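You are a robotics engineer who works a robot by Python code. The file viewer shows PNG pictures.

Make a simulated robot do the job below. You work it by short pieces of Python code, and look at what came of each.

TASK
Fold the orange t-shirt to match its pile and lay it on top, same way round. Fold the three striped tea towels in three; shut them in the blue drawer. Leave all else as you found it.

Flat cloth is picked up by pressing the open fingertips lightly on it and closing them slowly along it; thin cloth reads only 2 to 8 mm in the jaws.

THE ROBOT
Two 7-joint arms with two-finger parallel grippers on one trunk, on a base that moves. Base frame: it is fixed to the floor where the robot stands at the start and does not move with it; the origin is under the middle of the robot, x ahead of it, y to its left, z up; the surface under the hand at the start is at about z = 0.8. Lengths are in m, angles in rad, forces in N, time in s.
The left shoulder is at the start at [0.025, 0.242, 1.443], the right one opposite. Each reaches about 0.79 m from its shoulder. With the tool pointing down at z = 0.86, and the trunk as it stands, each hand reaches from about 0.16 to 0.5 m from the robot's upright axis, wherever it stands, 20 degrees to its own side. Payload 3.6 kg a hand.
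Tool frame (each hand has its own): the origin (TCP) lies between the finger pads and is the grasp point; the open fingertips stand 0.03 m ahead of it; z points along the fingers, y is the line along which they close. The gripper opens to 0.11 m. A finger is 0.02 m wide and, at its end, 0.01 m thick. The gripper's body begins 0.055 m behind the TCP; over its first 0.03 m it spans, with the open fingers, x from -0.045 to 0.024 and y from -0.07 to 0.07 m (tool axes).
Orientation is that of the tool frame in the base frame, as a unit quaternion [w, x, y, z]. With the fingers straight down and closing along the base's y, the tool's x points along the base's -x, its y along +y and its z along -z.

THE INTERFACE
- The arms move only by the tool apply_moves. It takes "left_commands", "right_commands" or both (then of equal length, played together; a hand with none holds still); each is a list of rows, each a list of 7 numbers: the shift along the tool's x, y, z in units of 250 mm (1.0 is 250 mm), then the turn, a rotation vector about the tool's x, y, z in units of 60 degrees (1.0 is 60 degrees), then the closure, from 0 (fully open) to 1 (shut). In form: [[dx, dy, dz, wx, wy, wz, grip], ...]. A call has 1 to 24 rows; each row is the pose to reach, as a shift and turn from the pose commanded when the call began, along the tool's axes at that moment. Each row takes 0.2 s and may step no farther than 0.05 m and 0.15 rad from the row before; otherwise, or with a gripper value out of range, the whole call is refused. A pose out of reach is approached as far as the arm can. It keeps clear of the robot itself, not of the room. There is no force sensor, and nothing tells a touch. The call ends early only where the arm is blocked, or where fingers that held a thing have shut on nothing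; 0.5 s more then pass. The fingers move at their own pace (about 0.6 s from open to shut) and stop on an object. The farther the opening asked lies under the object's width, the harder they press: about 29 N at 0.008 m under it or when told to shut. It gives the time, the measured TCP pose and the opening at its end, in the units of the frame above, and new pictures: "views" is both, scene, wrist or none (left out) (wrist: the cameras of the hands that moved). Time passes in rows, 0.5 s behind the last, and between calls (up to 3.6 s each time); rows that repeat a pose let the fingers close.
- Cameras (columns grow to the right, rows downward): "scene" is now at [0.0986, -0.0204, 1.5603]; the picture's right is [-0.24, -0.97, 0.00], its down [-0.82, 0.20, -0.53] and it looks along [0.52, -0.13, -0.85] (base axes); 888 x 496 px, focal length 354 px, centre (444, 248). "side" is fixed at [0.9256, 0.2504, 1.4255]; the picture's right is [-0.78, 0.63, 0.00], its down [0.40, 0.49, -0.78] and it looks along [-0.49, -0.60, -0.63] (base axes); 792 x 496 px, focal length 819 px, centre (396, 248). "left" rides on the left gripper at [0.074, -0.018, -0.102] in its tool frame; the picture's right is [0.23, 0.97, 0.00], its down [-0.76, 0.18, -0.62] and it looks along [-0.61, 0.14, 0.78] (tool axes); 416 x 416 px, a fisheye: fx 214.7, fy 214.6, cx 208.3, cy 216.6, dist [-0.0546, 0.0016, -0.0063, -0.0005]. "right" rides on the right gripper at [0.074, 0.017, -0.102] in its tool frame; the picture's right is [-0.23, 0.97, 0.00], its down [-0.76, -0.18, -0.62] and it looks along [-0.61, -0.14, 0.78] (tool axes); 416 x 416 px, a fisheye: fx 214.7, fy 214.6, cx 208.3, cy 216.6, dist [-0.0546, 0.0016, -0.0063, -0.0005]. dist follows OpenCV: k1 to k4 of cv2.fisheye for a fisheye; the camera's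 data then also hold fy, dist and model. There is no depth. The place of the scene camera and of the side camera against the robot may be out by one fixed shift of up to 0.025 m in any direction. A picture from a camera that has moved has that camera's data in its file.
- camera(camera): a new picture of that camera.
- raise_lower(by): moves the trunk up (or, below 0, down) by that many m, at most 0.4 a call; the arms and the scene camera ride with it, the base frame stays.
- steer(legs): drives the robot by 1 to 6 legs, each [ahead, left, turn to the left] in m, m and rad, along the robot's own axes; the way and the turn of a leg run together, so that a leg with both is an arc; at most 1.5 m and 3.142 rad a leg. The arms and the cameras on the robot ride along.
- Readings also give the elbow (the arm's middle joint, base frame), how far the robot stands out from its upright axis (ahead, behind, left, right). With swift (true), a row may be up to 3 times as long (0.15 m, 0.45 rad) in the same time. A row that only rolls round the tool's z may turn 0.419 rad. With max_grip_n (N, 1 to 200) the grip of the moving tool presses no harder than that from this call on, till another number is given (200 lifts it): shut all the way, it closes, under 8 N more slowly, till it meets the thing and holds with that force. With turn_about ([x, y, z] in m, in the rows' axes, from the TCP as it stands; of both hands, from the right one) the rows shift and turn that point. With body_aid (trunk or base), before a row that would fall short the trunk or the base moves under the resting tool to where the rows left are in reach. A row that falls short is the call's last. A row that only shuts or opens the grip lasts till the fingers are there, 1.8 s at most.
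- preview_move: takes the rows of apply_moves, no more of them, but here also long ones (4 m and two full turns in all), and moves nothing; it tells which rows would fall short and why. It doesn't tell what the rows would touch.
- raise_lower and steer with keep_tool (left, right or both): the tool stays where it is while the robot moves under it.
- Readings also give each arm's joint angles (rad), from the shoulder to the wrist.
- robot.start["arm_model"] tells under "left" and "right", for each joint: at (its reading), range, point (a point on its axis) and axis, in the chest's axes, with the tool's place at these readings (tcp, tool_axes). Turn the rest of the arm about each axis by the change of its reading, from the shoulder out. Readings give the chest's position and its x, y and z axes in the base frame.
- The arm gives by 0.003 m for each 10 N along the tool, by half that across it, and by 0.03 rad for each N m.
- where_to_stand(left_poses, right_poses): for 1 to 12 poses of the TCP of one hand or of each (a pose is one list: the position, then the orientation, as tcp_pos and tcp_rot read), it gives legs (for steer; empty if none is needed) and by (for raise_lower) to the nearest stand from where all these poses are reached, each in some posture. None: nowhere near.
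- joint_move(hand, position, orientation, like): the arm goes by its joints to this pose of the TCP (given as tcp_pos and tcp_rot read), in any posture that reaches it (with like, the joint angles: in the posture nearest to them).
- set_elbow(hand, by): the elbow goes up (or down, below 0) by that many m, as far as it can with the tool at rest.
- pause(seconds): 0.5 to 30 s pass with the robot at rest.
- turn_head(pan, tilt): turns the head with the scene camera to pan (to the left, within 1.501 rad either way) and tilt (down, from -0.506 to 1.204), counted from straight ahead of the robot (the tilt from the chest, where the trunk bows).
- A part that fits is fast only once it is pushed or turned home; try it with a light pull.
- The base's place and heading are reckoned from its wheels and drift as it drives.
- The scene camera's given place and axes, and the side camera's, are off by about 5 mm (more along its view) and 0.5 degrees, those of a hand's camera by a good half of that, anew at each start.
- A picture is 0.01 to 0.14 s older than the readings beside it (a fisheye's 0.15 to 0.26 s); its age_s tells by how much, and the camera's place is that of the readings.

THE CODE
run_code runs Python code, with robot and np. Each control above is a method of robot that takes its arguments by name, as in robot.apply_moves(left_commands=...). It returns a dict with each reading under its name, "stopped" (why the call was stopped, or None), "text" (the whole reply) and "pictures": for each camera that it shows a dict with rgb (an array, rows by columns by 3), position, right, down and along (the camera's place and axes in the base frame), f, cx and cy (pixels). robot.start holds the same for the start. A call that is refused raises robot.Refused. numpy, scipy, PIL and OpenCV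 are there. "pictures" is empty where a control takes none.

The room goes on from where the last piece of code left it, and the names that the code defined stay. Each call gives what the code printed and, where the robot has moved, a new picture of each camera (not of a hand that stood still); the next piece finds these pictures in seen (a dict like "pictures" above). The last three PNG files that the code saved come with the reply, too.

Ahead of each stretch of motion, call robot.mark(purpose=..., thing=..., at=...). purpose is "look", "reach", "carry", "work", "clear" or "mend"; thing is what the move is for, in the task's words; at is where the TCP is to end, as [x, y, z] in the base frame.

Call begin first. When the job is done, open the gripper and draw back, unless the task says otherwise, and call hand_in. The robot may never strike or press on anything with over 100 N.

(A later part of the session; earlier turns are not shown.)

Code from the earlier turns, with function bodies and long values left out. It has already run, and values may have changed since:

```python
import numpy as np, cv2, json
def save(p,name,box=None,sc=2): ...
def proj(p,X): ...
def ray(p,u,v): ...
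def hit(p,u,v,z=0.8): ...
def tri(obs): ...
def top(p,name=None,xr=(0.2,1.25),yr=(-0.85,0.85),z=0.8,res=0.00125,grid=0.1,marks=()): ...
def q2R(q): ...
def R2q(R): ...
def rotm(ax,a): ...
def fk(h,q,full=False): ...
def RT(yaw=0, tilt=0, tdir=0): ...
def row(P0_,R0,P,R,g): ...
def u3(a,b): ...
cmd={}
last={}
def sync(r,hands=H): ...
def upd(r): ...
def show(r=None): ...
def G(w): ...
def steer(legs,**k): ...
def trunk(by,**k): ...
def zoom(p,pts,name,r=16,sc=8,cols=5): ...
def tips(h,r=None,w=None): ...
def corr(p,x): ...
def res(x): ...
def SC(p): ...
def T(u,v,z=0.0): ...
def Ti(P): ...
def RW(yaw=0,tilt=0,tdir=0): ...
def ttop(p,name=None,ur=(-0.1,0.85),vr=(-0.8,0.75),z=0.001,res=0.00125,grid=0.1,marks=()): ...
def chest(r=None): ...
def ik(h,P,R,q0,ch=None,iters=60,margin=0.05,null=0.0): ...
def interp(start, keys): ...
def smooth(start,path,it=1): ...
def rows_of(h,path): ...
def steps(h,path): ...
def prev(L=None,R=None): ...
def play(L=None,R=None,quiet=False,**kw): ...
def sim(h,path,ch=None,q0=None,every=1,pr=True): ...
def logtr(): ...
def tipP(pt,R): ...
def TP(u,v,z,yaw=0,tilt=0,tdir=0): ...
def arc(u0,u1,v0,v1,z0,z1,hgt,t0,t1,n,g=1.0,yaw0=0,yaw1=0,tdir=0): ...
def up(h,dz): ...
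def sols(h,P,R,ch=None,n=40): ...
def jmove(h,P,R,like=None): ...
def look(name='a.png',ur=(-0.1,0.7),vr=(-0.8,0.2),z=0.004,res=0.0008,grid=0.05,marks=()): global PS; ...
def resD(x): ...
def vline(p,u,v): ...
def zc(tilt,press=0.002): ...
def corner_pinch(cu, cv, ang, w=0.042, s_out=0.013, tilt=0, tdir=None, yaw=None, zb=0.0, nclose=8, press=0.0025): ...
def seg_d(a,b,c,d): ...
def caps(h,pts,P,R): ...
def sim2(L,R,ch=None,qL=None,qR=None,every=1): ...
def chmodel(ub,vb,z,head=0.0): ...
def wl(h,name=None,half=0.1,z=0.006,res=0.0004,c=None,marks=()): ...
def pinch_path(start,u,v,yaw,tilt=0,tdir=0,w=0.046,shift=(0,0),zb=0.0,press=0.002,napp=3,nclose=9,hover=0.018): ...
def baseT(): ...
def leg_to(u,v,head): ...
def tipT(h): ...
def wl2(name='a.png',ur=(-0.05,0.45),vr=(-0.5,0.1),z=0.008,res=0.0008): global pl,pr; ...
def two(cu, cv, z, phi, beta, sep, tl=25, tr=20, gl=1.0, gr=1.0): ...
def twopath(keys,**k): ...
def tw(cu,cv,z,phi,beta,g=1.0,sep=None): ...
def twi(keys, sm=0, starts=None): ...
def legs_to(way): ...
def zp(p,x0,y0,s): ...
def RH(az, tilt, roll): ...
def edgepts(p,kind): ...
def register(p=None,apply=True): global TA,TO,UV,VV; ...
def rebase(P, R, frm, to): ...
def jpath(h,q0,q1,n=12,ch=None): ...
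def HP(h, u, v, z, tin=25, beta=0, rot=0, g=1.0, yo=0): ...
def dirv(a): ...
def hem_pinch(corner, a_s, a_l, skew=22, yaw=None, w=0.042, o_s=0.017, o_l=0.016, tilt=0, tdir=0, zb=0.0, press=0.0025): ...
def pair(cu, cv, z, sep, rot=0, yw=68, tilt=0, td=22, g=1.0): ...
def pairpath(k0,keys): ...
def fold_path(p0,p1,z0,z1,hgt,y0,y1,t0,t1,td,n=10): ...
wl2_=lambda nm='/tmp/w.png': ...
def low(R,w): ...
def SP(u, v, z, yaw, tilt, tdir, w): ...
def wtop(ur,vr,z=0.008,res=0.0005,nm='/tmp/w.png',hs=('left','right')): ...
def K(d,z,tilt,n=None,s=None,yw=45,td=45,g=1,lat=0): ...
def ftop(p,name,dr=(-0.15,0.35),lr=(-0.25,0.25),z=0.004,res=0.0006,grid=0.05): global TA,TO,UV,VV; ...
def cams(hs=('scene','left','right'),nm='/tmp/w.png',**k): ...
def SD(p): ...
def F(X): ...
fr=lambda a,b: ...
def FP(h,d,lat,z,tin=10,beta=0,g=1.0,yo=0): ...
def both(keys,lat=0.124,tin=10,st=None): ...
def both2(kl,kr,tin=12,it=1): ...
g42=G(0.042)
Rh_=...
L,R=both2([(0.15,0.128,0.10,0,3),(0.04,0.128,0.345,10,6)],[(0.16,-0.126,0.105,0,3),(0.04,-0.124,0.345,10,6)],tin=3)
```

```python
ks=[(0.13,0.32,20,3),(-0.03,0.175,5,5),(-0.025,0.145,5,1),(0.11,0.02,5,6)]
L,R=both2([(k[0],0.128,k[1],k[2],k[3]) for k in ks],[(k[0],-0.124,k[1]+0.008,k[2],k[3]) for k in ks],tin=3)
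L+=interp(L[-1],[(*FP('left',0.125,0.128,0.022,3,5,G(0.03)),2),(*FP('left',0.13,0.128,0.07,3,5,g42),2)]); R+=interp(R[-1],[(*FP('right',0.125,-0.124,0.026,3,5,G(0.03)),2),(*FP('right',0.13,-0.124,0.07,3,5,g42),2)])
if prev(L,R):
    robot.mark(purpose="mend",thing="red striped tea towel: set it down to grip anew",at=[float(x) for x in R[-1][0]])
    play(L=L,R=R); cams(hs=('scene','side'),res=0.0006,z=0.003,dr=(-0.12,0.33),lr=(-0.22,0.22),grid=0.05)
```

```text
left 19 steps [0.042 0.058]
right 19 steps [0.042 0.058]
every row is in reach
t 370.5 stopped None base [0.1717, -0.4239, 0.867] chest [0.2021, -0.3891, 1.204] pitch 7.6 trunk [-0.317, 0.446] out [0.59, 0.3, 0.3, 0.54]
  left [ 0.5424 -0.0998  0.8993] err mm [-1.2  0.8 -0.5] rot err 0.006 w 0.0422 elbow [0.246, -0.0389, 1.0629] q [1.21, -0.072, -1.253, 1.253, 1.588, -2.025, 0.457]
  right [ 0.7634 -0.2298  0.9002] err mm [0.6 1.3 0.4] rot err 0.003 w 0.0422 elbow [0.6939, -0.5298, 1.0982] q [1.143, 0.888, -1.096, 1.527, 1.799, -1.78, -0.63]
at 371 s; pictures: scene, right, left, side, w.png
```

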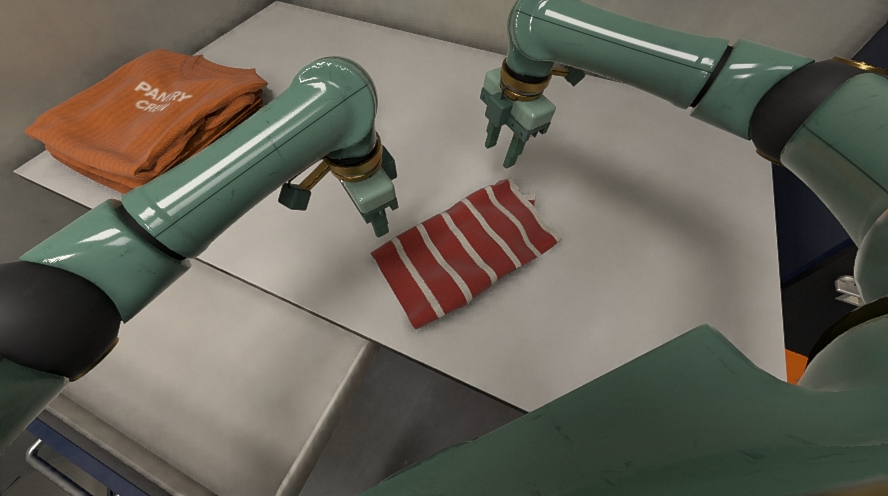

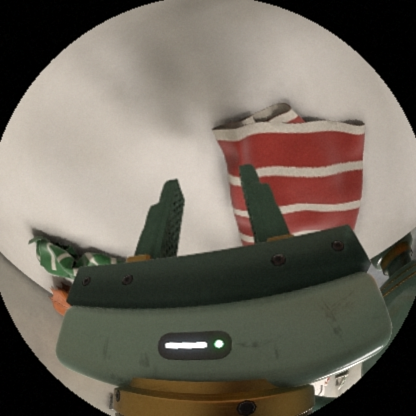

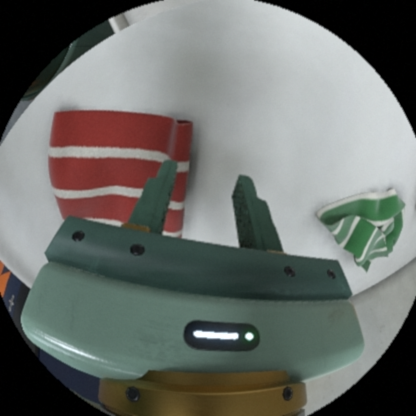

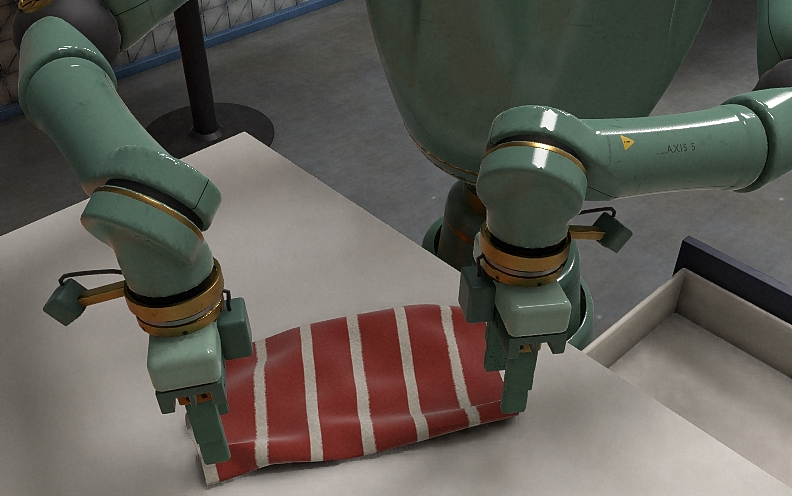

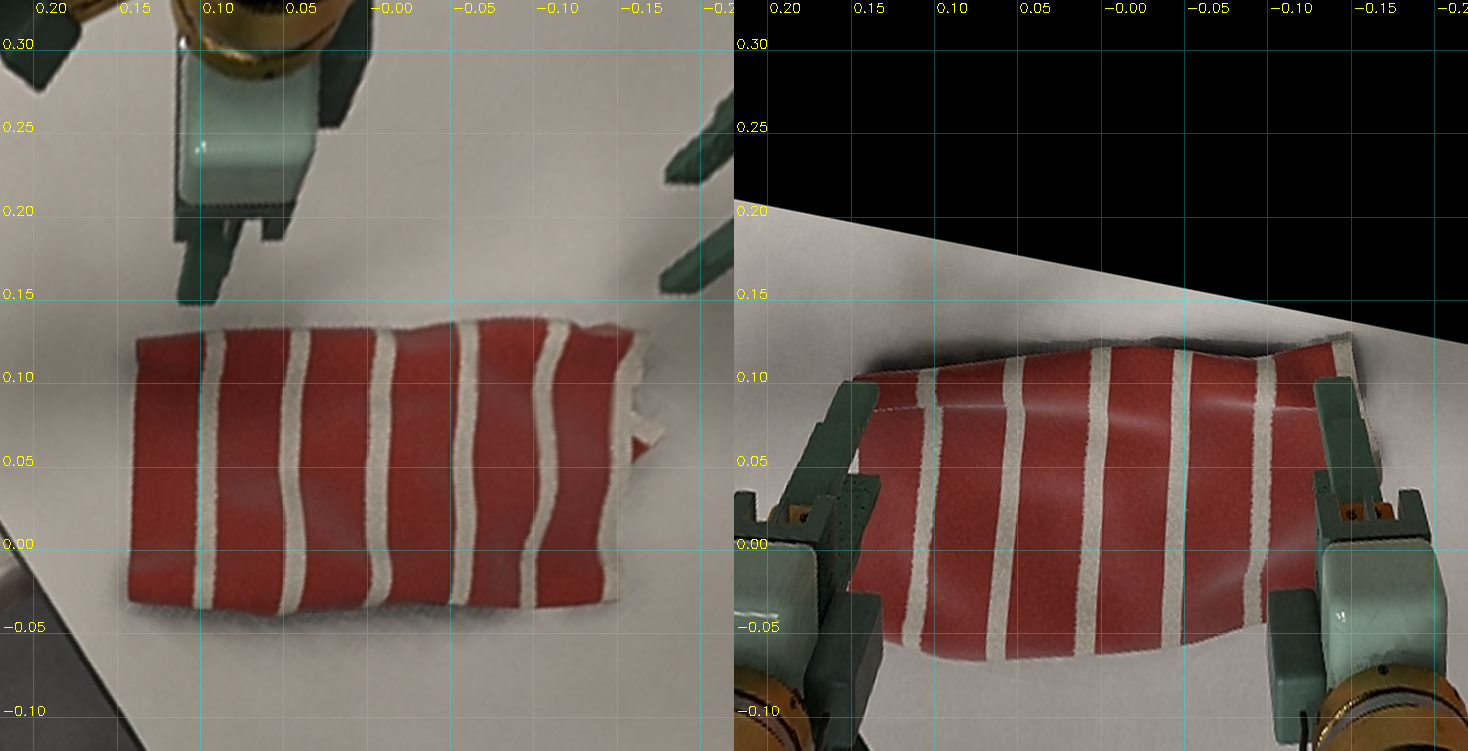

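```python
save(robot.camera(camera='scene')['pictures']['scene'],'/tmp/s.png',(350,160,590,345),6)
a=robot.camera(camera='left')['pictures']['left']['rgb'][90:240,30:220]; b=robot.camera(camera='right')['pictures']['right']['rgb'][85:235,195:385]
save(np.hstack([a,b]),'/tmp/z.png',None,4.6)
save(robot.camera(camera='side')['pictures']['side'],'/tmp/d.png',(160,280,560,496),3.6)
```

```text
at 371 s; pictures: s.png, z.png, d.png
```

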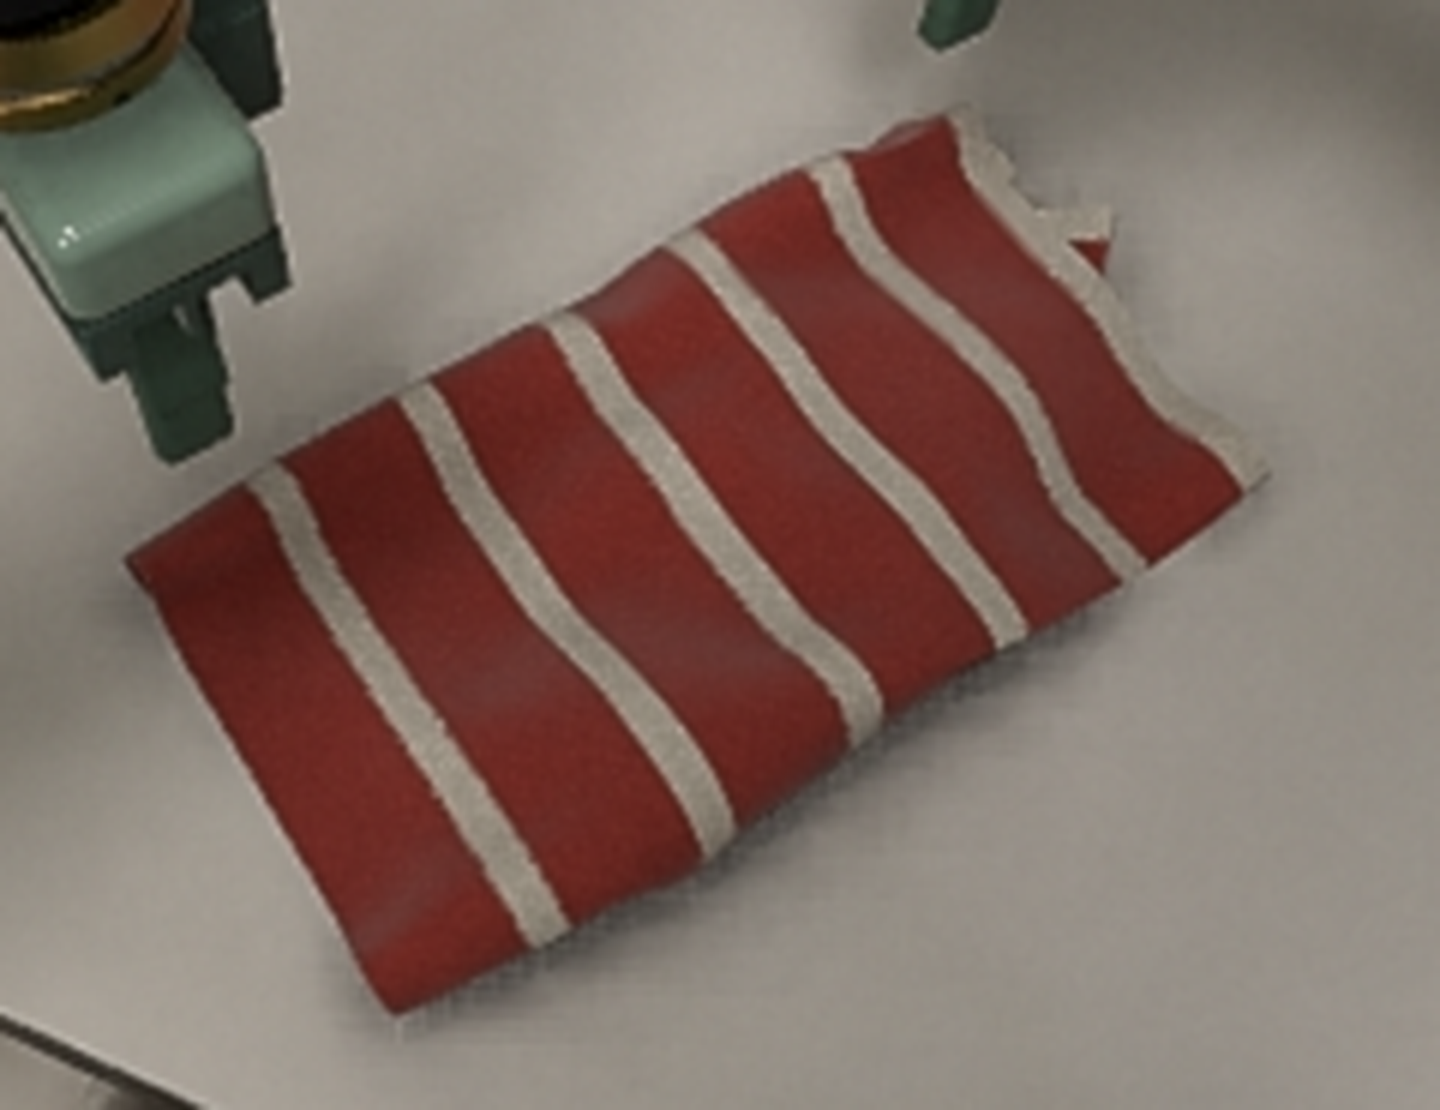

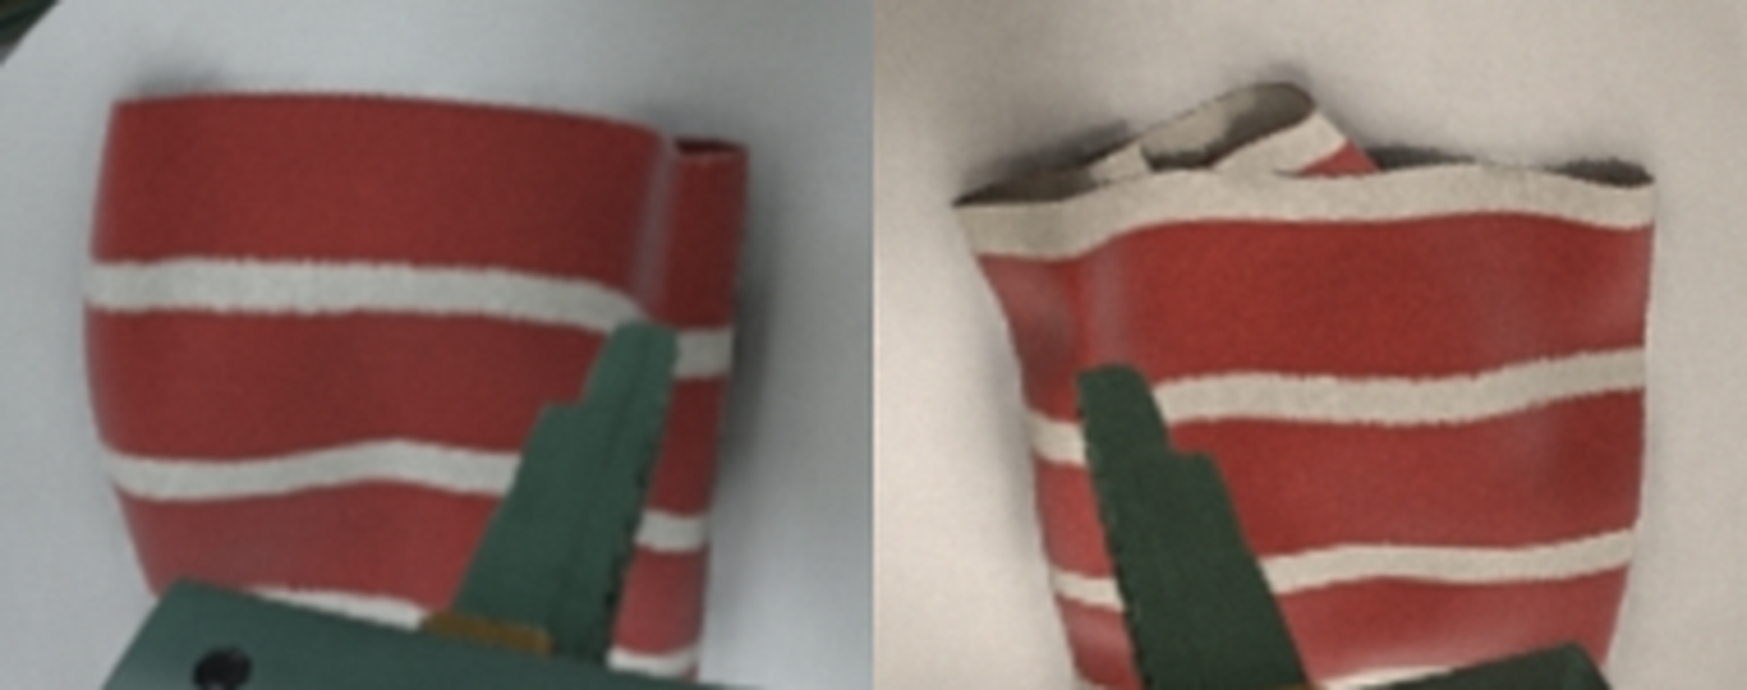

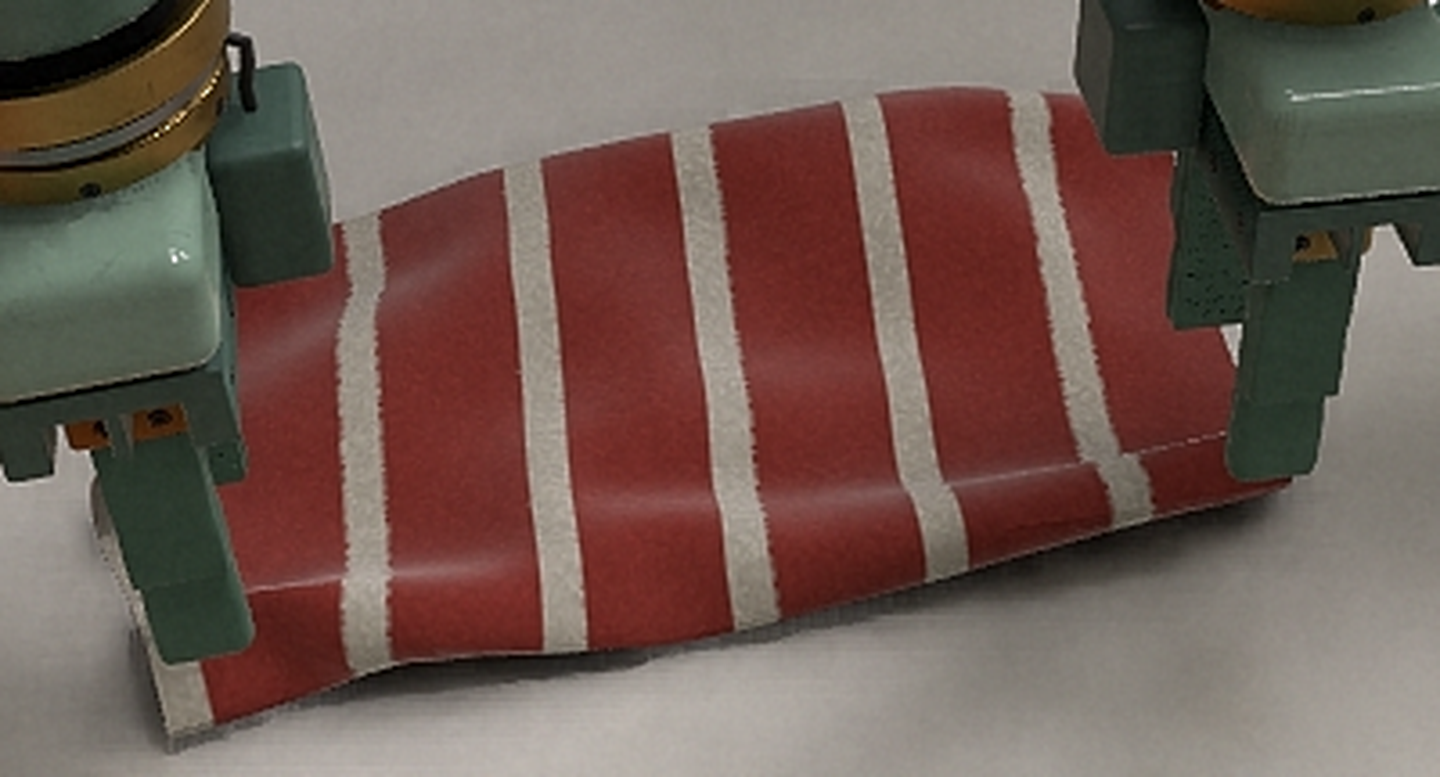

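```python
g40=G(0.044)
Rh_=interp(cmd['right'],[(*FP('right',-0.03,-0.128,0.045,0,0,g40),4),(*FP('right',-0.03,-0.128,0.0015,0,2.5,g40),3),(None,None,None,1),(*FP('right',-0.016,-0.128,0.001,0,2.5),7),(None,None,None,1)])
def RB(fwd,left,z,az,tilt,yaw=None,g=1.0):   # pose in the robot's own frame
    u0,v0,h0=baseT(); c=np.array([u0,v0])+fwd*dirv(h0)+left*dirv(h0+90)
    return (*TP(c[0],c[1],z,h0+(az if yaw is None else yaw),tilt,h0+az),g)
Lh=interp(cmd['left'],[(*RB(0.42,0.22,0.17,-90,45,g=G(0.06)),16)])
if prev(Lh,Rh_):
    robot.mark(purpose="mend",thing="red striped tea towel: take it up by one end",at=[float(x) for x in Rh_[-1][0]])
    play(L=Lh,R=Rh_)
    if last['right_grip_width']>0.0012:
        R=smooth(cmd['right'],interp(cmd['right'],[(*RB(0.38,-0.30,0.12,95,10),3),(*RB(0.41,-0.20,0.33,92,45),6),(*RB(0.42,-0.03,0.57,90,78),7)]),2)
        if prev(None,R): play(R=R)
```

```text
left 16 steps [0.021 0.048]
right 16 steps [0.04  0.025]
every row is in reach
t 374.3 stopped None base [0.1717, -0.4239, 0.867] chest [0.2017, -0.3891, 1.203] pitch 7.7 trunk [-0.317, 0.446] out [0.48, 0.3, 0.58, 0.6]
  left [0.258  0.0523 0.9914] err mm [-1.6 -0.1  0.2] rot err 0.005 w 0.0584 elbow [-0.1073, 0.0304, 1.0672] q [0.628, 1.052, -0.459, 1.951, 2.316, -1.637, -0.489]
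  right [ 0.6907 -0.3559  0.8323] err mm [-0.2  0.8  1.3] rot err 0.001 w 0.0026 elbow [0.6771, -0.6401, 1.1071] q [0.843, 1.215, -1.159, 1.984, 1.564, -1.522, -0.522]
right 16 steps [0.043 0.102]
every row is in reach
t 378.1 stopped None base [0.1717, -0.4239, 0.867] chest [0.202, -0.3894, 1.2038] pitch 7.6 trunk [-0.317, 0.446] out [0.48, 0.3, 0.58, 0.5]
  left [0.2585 0.0521 0.9914] err mm [-1.1 -0.3  0.2] rot err 0.005 w 0.0584 elbow [-0.106, 0.0301, 1.068] q [0.628, 1.051, -0.459, 1.95, 2.314, -1.637, -0.49]
  right [ 0.4892 -0.1415  1.3768] err mm [0.5 0.6 0.6] rot err 0.006 w 0.0023 elbow [0.7019, -0.452, 1.211] q [1.658, 0.681, -0.749, 1.815, 2.531, -1.227, 0.031]
at 378 s; pictures: scene, right, left, side
```

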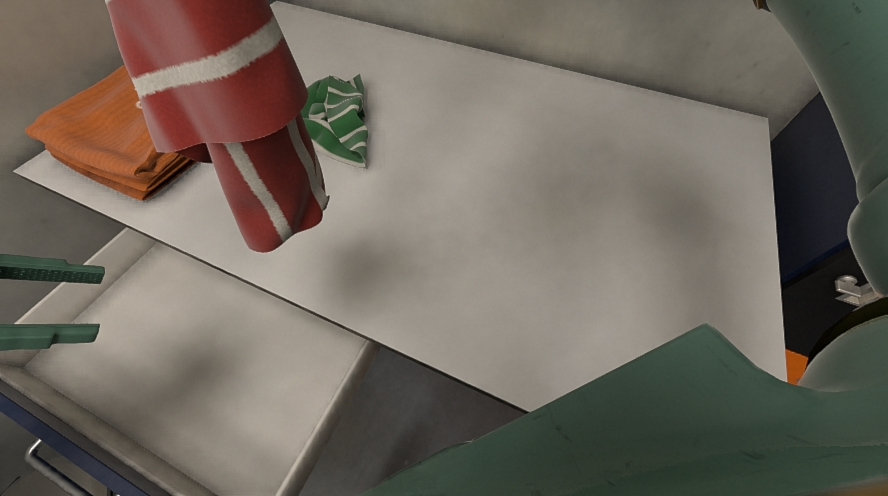

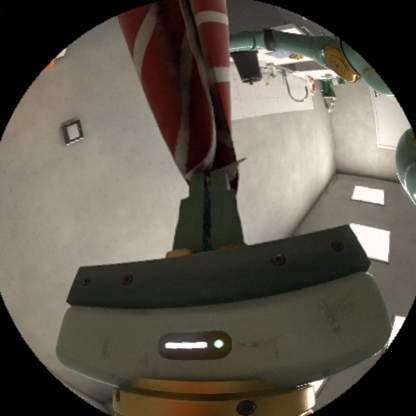

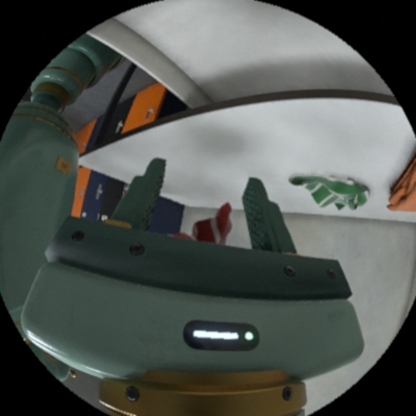

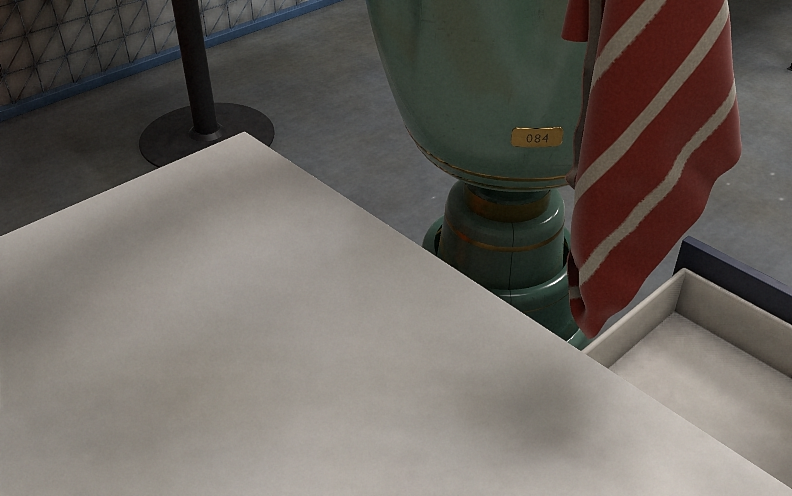

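```python
robot.mark(purpose="carry",thing="red striped tea towel",at=[float(x) for x in T(0.18,-0.43,0.57)])
steer([leg_to(-0.24,-0.40,0)])
r=robot.turn_head(pan=0.0,tilt=0.8); upd(r)
PS=SC(robot.camera(camera='scene')['pictures']['scene']); PD=robot.camera(camera='side')['pictures']['side']
print(baseT())
ttop(PS,'/tmp/t.png',(-0.05,0.85),(-0.8,0.4),z=0,res=0.001,grid=0.1);
```

```text
t 380.6 stopped None base [0.1672, -0.4312, 0.054] chest [0.2156, -0.4282, 1.2038] pitch 7.6 trunk [-0.317, 0.446] out [0.48, 0.31, 0.58, 0.5]
  left [ 0.5751 -0.1658  0.9914] err mm [0. 0. 0.] rot err 0.0 w 0.0584 elbow [0.308, 0.084, 1.068] q [0.628, 1.051, -0.461, 1.95, 2.314, -1.637, -0.489]
  right [ 0.5925 -0.4663  1.3767] err mm [0. 0. 0.] rot err 0.0 w 0.0023 elbow [0.5129, -0.8349, 1.211] q [1.658, 0.681, -0.747, 1.819, 2.529, -1.223, 0.031]
(np.float64(-0.24120534270174254), np.float64(-0.4026528401100189), np.float64(1.1625866046218751))
at 382 s; pictures: scene, right, left, side, t.png
```

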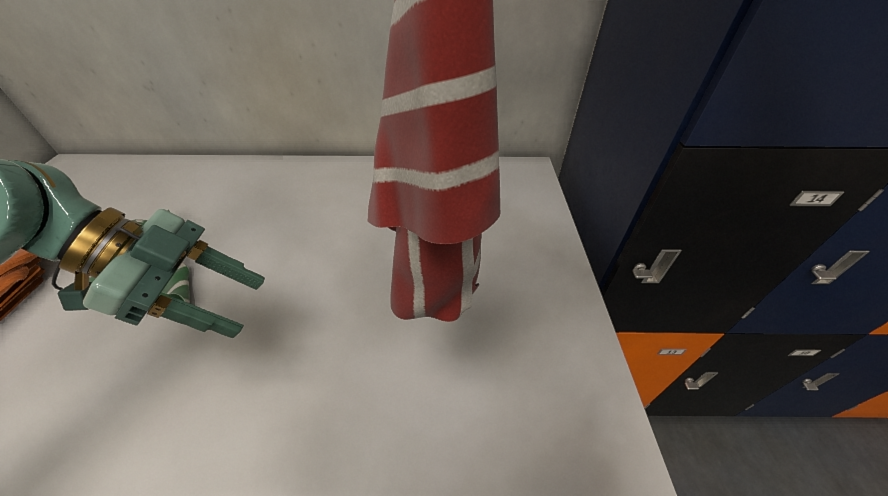

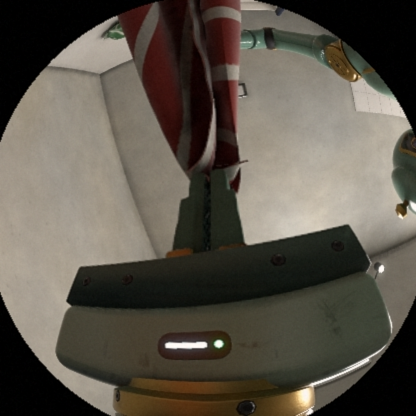

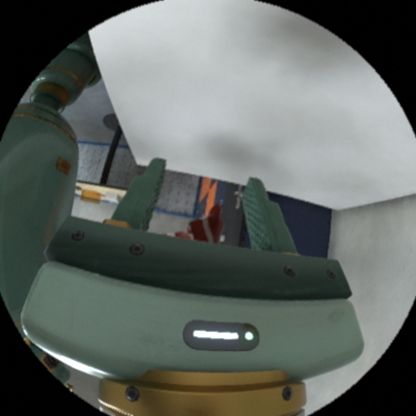

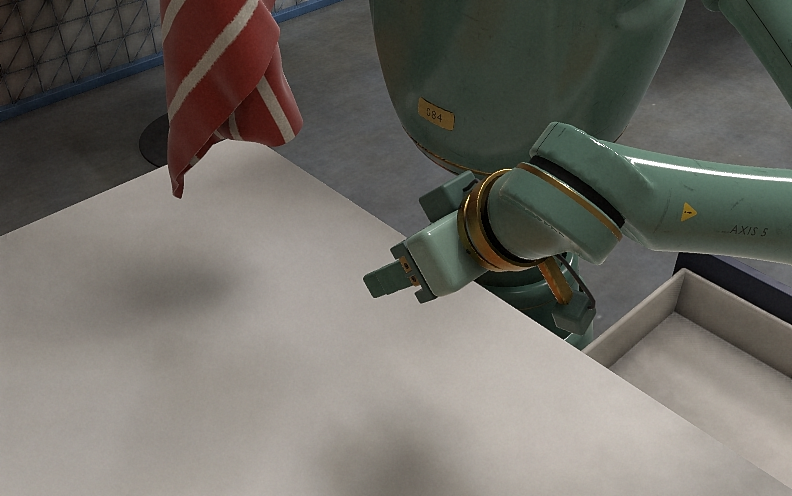

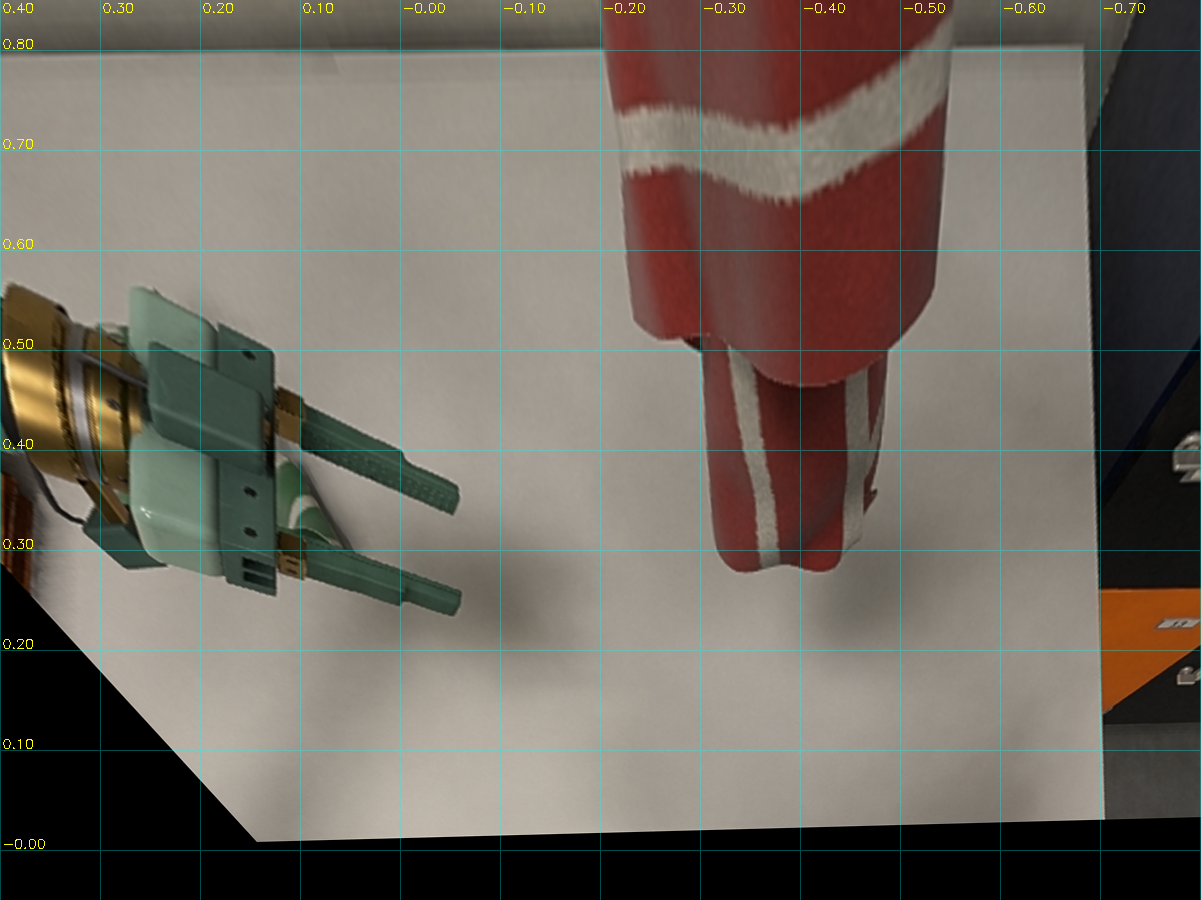

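```python
TA=0.0597; UV=np.array([np.cos(TA),np.sin(TA),0]); VV=np.array([-np.sin(TA),np.cos(TA),0]); TO=np.array([0.1675,-0.4239])-(-0.2449*UV[:2]-0.395*VV[:2])
register(PS); print(baseT()); PD=SD(robot.camera(camera='side')['pictures']['side']); PS=SC(robot.camera(camera='scene')['pictures']['scene'])
save(PS,'/tmp/s.png',(330,130,540,340),5); save(PD,'/tmp/d.png',(120,0,340,220),5)
pl=robot.camera(camera='left')['pictures']['left']; save(pl,'/tmp/l.png',(150,180,260,260),8)
```

```text
register 0 31 [ 0.     -0.0034  0.0023]
(np.float64(-0.24655333147691572), np.float64(-0.39834622349377174), np.float64(-0.45857695889065))
at 386 s; pictures: s.png, d.png, l.png
```

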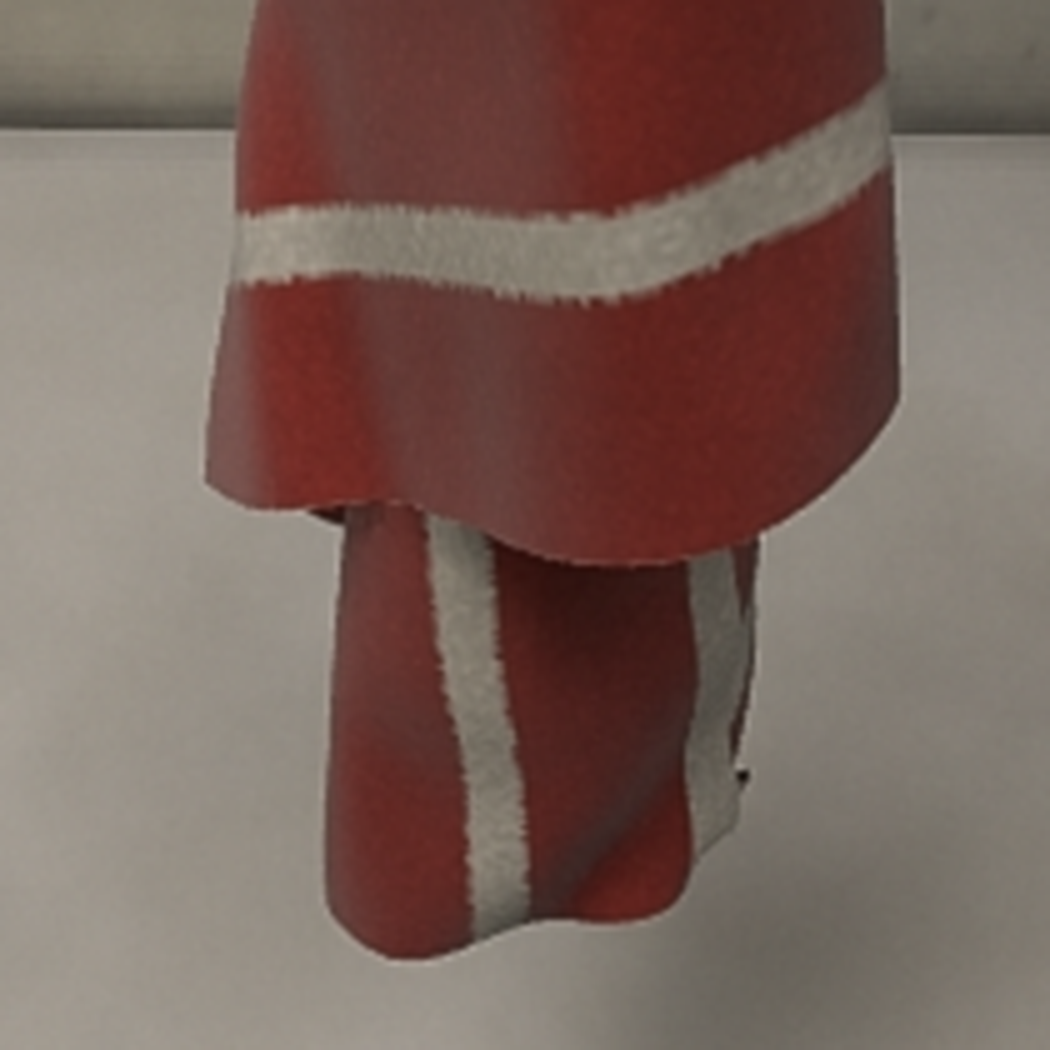

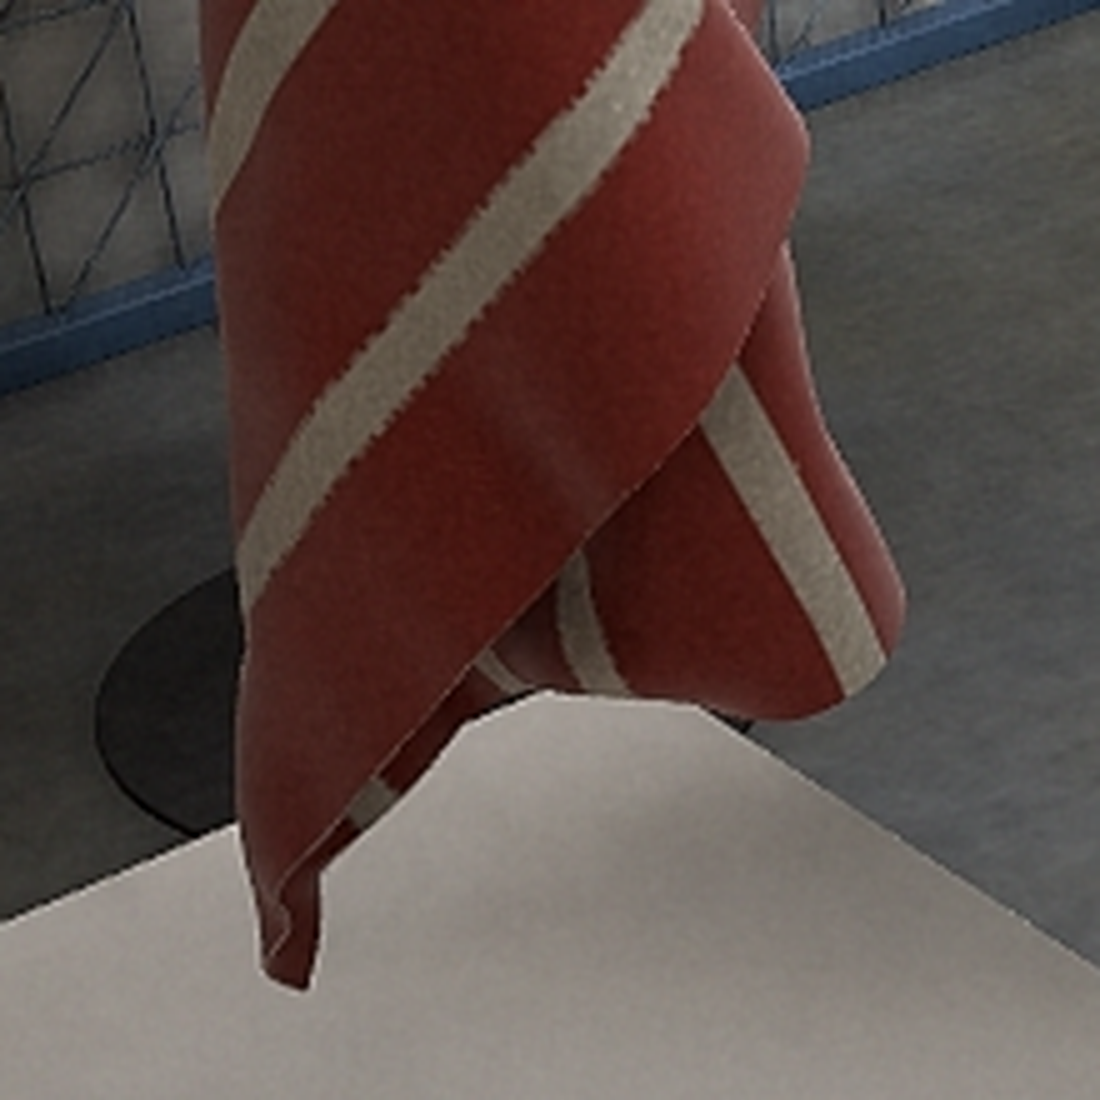

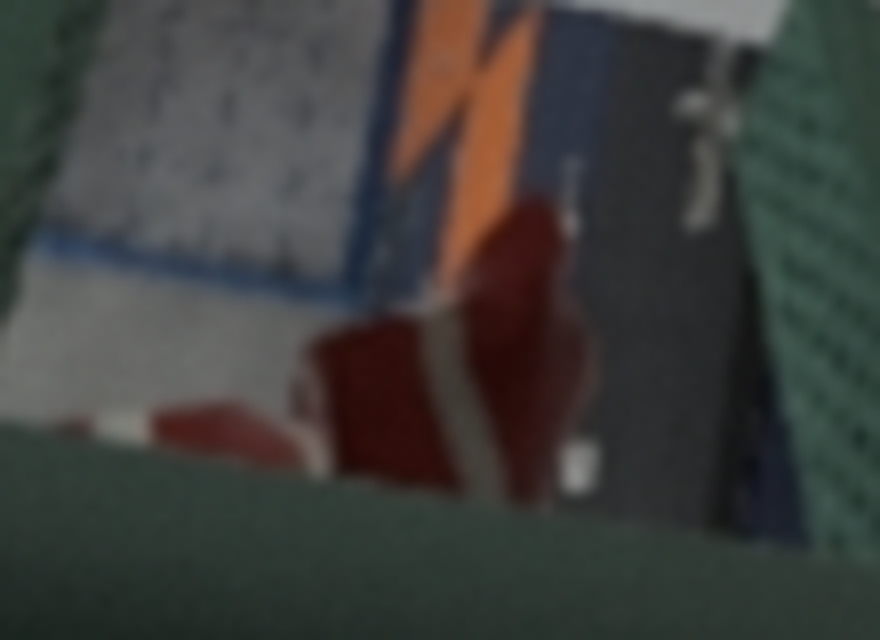

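```python
fs=zp(PS,330,130,5); fd=zp(PD,120,0,5); fl=zp(pl,150,180,8)
for nm,obs in [('tip s-d',[fs(743,777),fd(300,988)]),('tip l-d',[fl(530,200),fd(300,988)]),('lobe stripe',[fs(498,930),fd(865,680)]),('stripe 1 on short hem',[fl(445,308),fd(375,808)]),('long hem kink',[fs(312,515),fd(806,150)])]:
    X,e=tri(obs); print(nm,Ti(X).round(3),np.round(e,4))
print(tipT('right'),tipT('left'))
```

```text
tip s-d [ 0.242 -0.465  0.133] [0.0033 0.0033]
tip l-d [ 0.235 -0.472  0.126] [0.0015 0.0015]
lobe stripe [ 0.146 -0.397  0.198] [0.0082 0.0082]
stripe 1 on short hem [ 0.214 -0.466  0.161] [0.0016 0.0016]
long hem kink [ 0.156 -0.373  0.32 ] [0.0017 0.0017]
[ 0.17589397 -0.43038911  0.5704572 ] [ 0.1769565  -0.17985055  0.1700933 ]
at 386 s; pictures: none, as the robot has not moved
```

```python
az=-65; dz=dirv(az); gp=np.array([0.233,-0.466])+0.012*dz; pre=gp-0.09*dz
Lh=smooth(cmd['left'],interp(cmd['left'],[(*TP(*pre,0.143,az,80,az),G(0.06),6),(*TP(*gp,0.146,az,80,az),None,3)]),1)
Lh+=interp(Lh[-1],[(None,None,1.0,4),(None,None,None,1)])
if prev(Lh):
    robot.mark(purpose="mend",thing="corner of the red striped tea towel",at=[float(x) for x in Lh[-1][0]])
    play(L=Lh); save(robot.camera(camera='side')['pictures']['side'],'/tmp/d.png',(120,80,340,260),5)
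```

```text
left 14 steps [0.036 0.125]
every row is in reach
t 391.2 stopped None base [0.1672, -0.4312, 0.054] chest [0.2158, -0.4282, 1.2039] pitch 7.6 trunk [-0.317, 0.446] out [0.5, 0.31, 0.34, 0.5]
  left [ 0.6416 -0.4537  0.9515] err mm [-0.  -0.1  0.3] rot err 0.004 w 0.0026 elbow [0.3131, -0.149, 0.904] q [0.358, 0.15, -0.546, 1.847, 1.286, -0.876, -0.506]
  right [ 0.5928 -0.466   1.3767] err mm [0.3 0.3 0. ] rot err 0.002 w 0.0023 elbow [0.5139, -0.8349, 1.211] q [1.658, 0.681, -0.747, 1.819, 2.529, -1.223, 0.031]
at 391 s; pictures: scene, left, side, d.png
```

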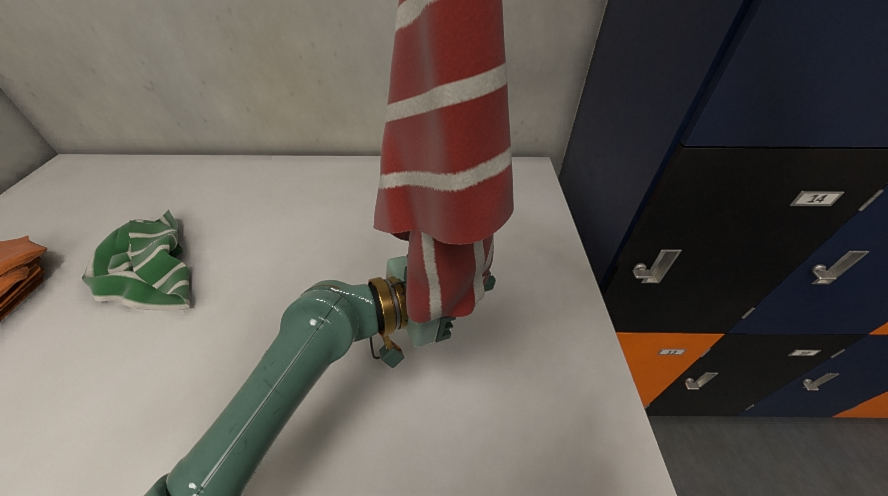

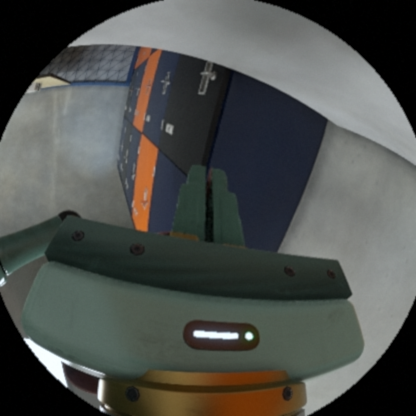

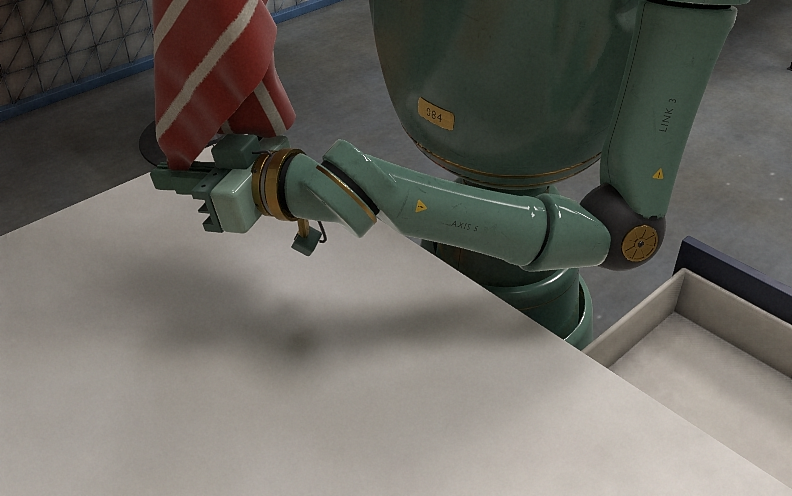

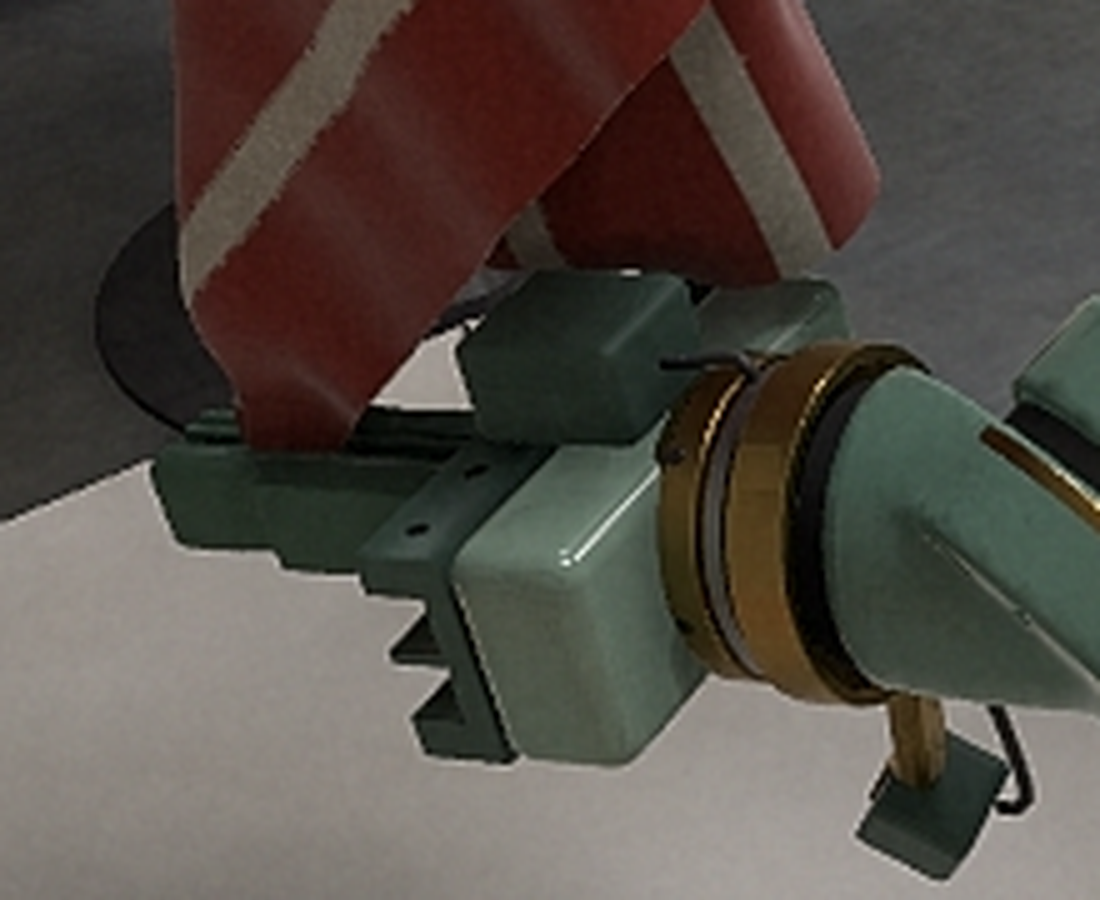

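```python
L=interp(cmd['left'],[(*TP(0.225,-0.28,0.22,-80,55,-80),None,5),(*TP(0.20,-0.22,0.42,-90,50,-90),None,5),(None,None,None,2),(*TP(0.19,-0.36,0.58,-90,70,-90),None,6)])
R=interp(cmd['right'],[(*TP(0.19,-0.52,0.53,90,70,90),None,5),(*TP(0.21,-0.62,0.36,90,65,90),None,5),(None,None,G(0.065),2),(*TP(0.21,-0.60,0.30,90,70,90),None,6)])
L=smooth(cmd['left'],L,1); R=smooth(cmd['right'],R,1)
print([round(np.linalg.norm(a[0]+.03*a[1][:,2]-b[0]-.03*b[1][:,2]),3) for a,b in zip(L,R)]); sim2(L,R,every=3)
if prev(L,R):
    robot.mark(purpose="mend",thing="red striped tea towel: hang it from a corner",at=[float(x) for x in L[-1][0]])
    play(L=L,R=R)
```

```text
[np.float64(0.406), np.float64(0.388), np.float64(0.38), np.float64(0.382), np.float64(0.38), np.float64(0.361), np.float64(0.345), np.float64(0.347), np.float64(0.368), np.float64(0.394), np.float64(0.405), np.float64(0.399), np.float64(0.386), np.float64(0.371), np.float64(0.362), np.float64(0.359), np.float64(0.361), np.float64(0.369)]
0 L [ 0.4  0.3 -0.5  1.9  1.4 -1.  -0.4] e0.000 [-0.07 -0.09  0.12] R [ 1.6  0.7 -0.7  1.8  2.5 -1.3  0.1] e0.000 [ 0.07 -0.82  0.4 ] gap 0.334
3 L [ 0.7  0.7 -0.5  2.   1.9 -1.4 -0.2] e0.000 [-0.03  0.02  0.19] R [ 1.5  0.7 -0.4  1.8  2.6 -1.7  0.2] e0.000 [ 0.07 -0.82  0.37] gap 0.338
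6 L [ 1.   0.9 -0.5  2.   2.3 -1.7 -0.1] e0.000 [0.   0.07 0.28] R [ 1.2  0.7 -0.3  1.8  2.7 -1.9  0.1] e0.000 [ 0.04 -0.84  0.31] gap 0.329
9 L [ 1.4  0.9 -0.6  1.8  2.7 -2.   0.1] e0.000 [0.03 0.08 0.36] R [ 0.9  0.8 -0.2  1.7  2.7 -2.  -0.1] e0.000 [-0.   -0.86  0.27] gap 0.373
12 L [ 1.4  0.8 -0.6  1.8  2.7 -2.   0.2] e0.000 [0.05 0.06 0.37] R [ 0.9  0.8 -0.2  1.7  2.7 -2.  -0.1] e0.000 [-0.01 -0.86  0.26] gap 0.373
15 L [ 1.5  0.6 -0.5  1.7  2.6 -1.8  0.3] e0.000 [0.09 0.   0.38] R [ 0.8  0.8 -0.1  1.8  2.7 -2.  -0.2] e0.000 [-0.02 -0.85  0.23] gap 0.344
17 L [ 1.6  0.4 -0.4  1.7  2.5 -1.8  0.4] e0.000 [ 0.11 -0.04  0.4 ] R [ 0.7  0.7 -0.1  1.8  2.6 -2.  -0.2] e0.000 [-0.03 -0.84  0.22] gap 0.352
left 18 steps [0.043 0.102]
right 18 steps [0.039 0.028]
every row is in reach
t 396.0 stopped None base [0.1672, -0.4312, 0.054] chest [0.2159, -0.4283, 1.2034] pitch 7.7 trunk [-0.317, 0.446] out [0.52, 0.31, 0.46, 0.58]
  left [ 0.599  -0.3375  1.3907] err mm [0.2 0.2 0.4] rot err 0.006 w 0.0026 elbow [0.4922, -0.0281, 1.216] q [1.672, 0.522, -0.578, 1.663, 2.527, -1.632, 0.267]
  right [ 0.6377 -0.632   1.1107] err mm [0.6 0.3 0.4] rot err 0.005 w 0.0653 elbow [0.3951, -0.929, 1.106] q [0.932, 1.087, -0.632, 1.772, 2.789, -1.484, -0.696]
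at 396 s; pictures: scene, right, left, side
```

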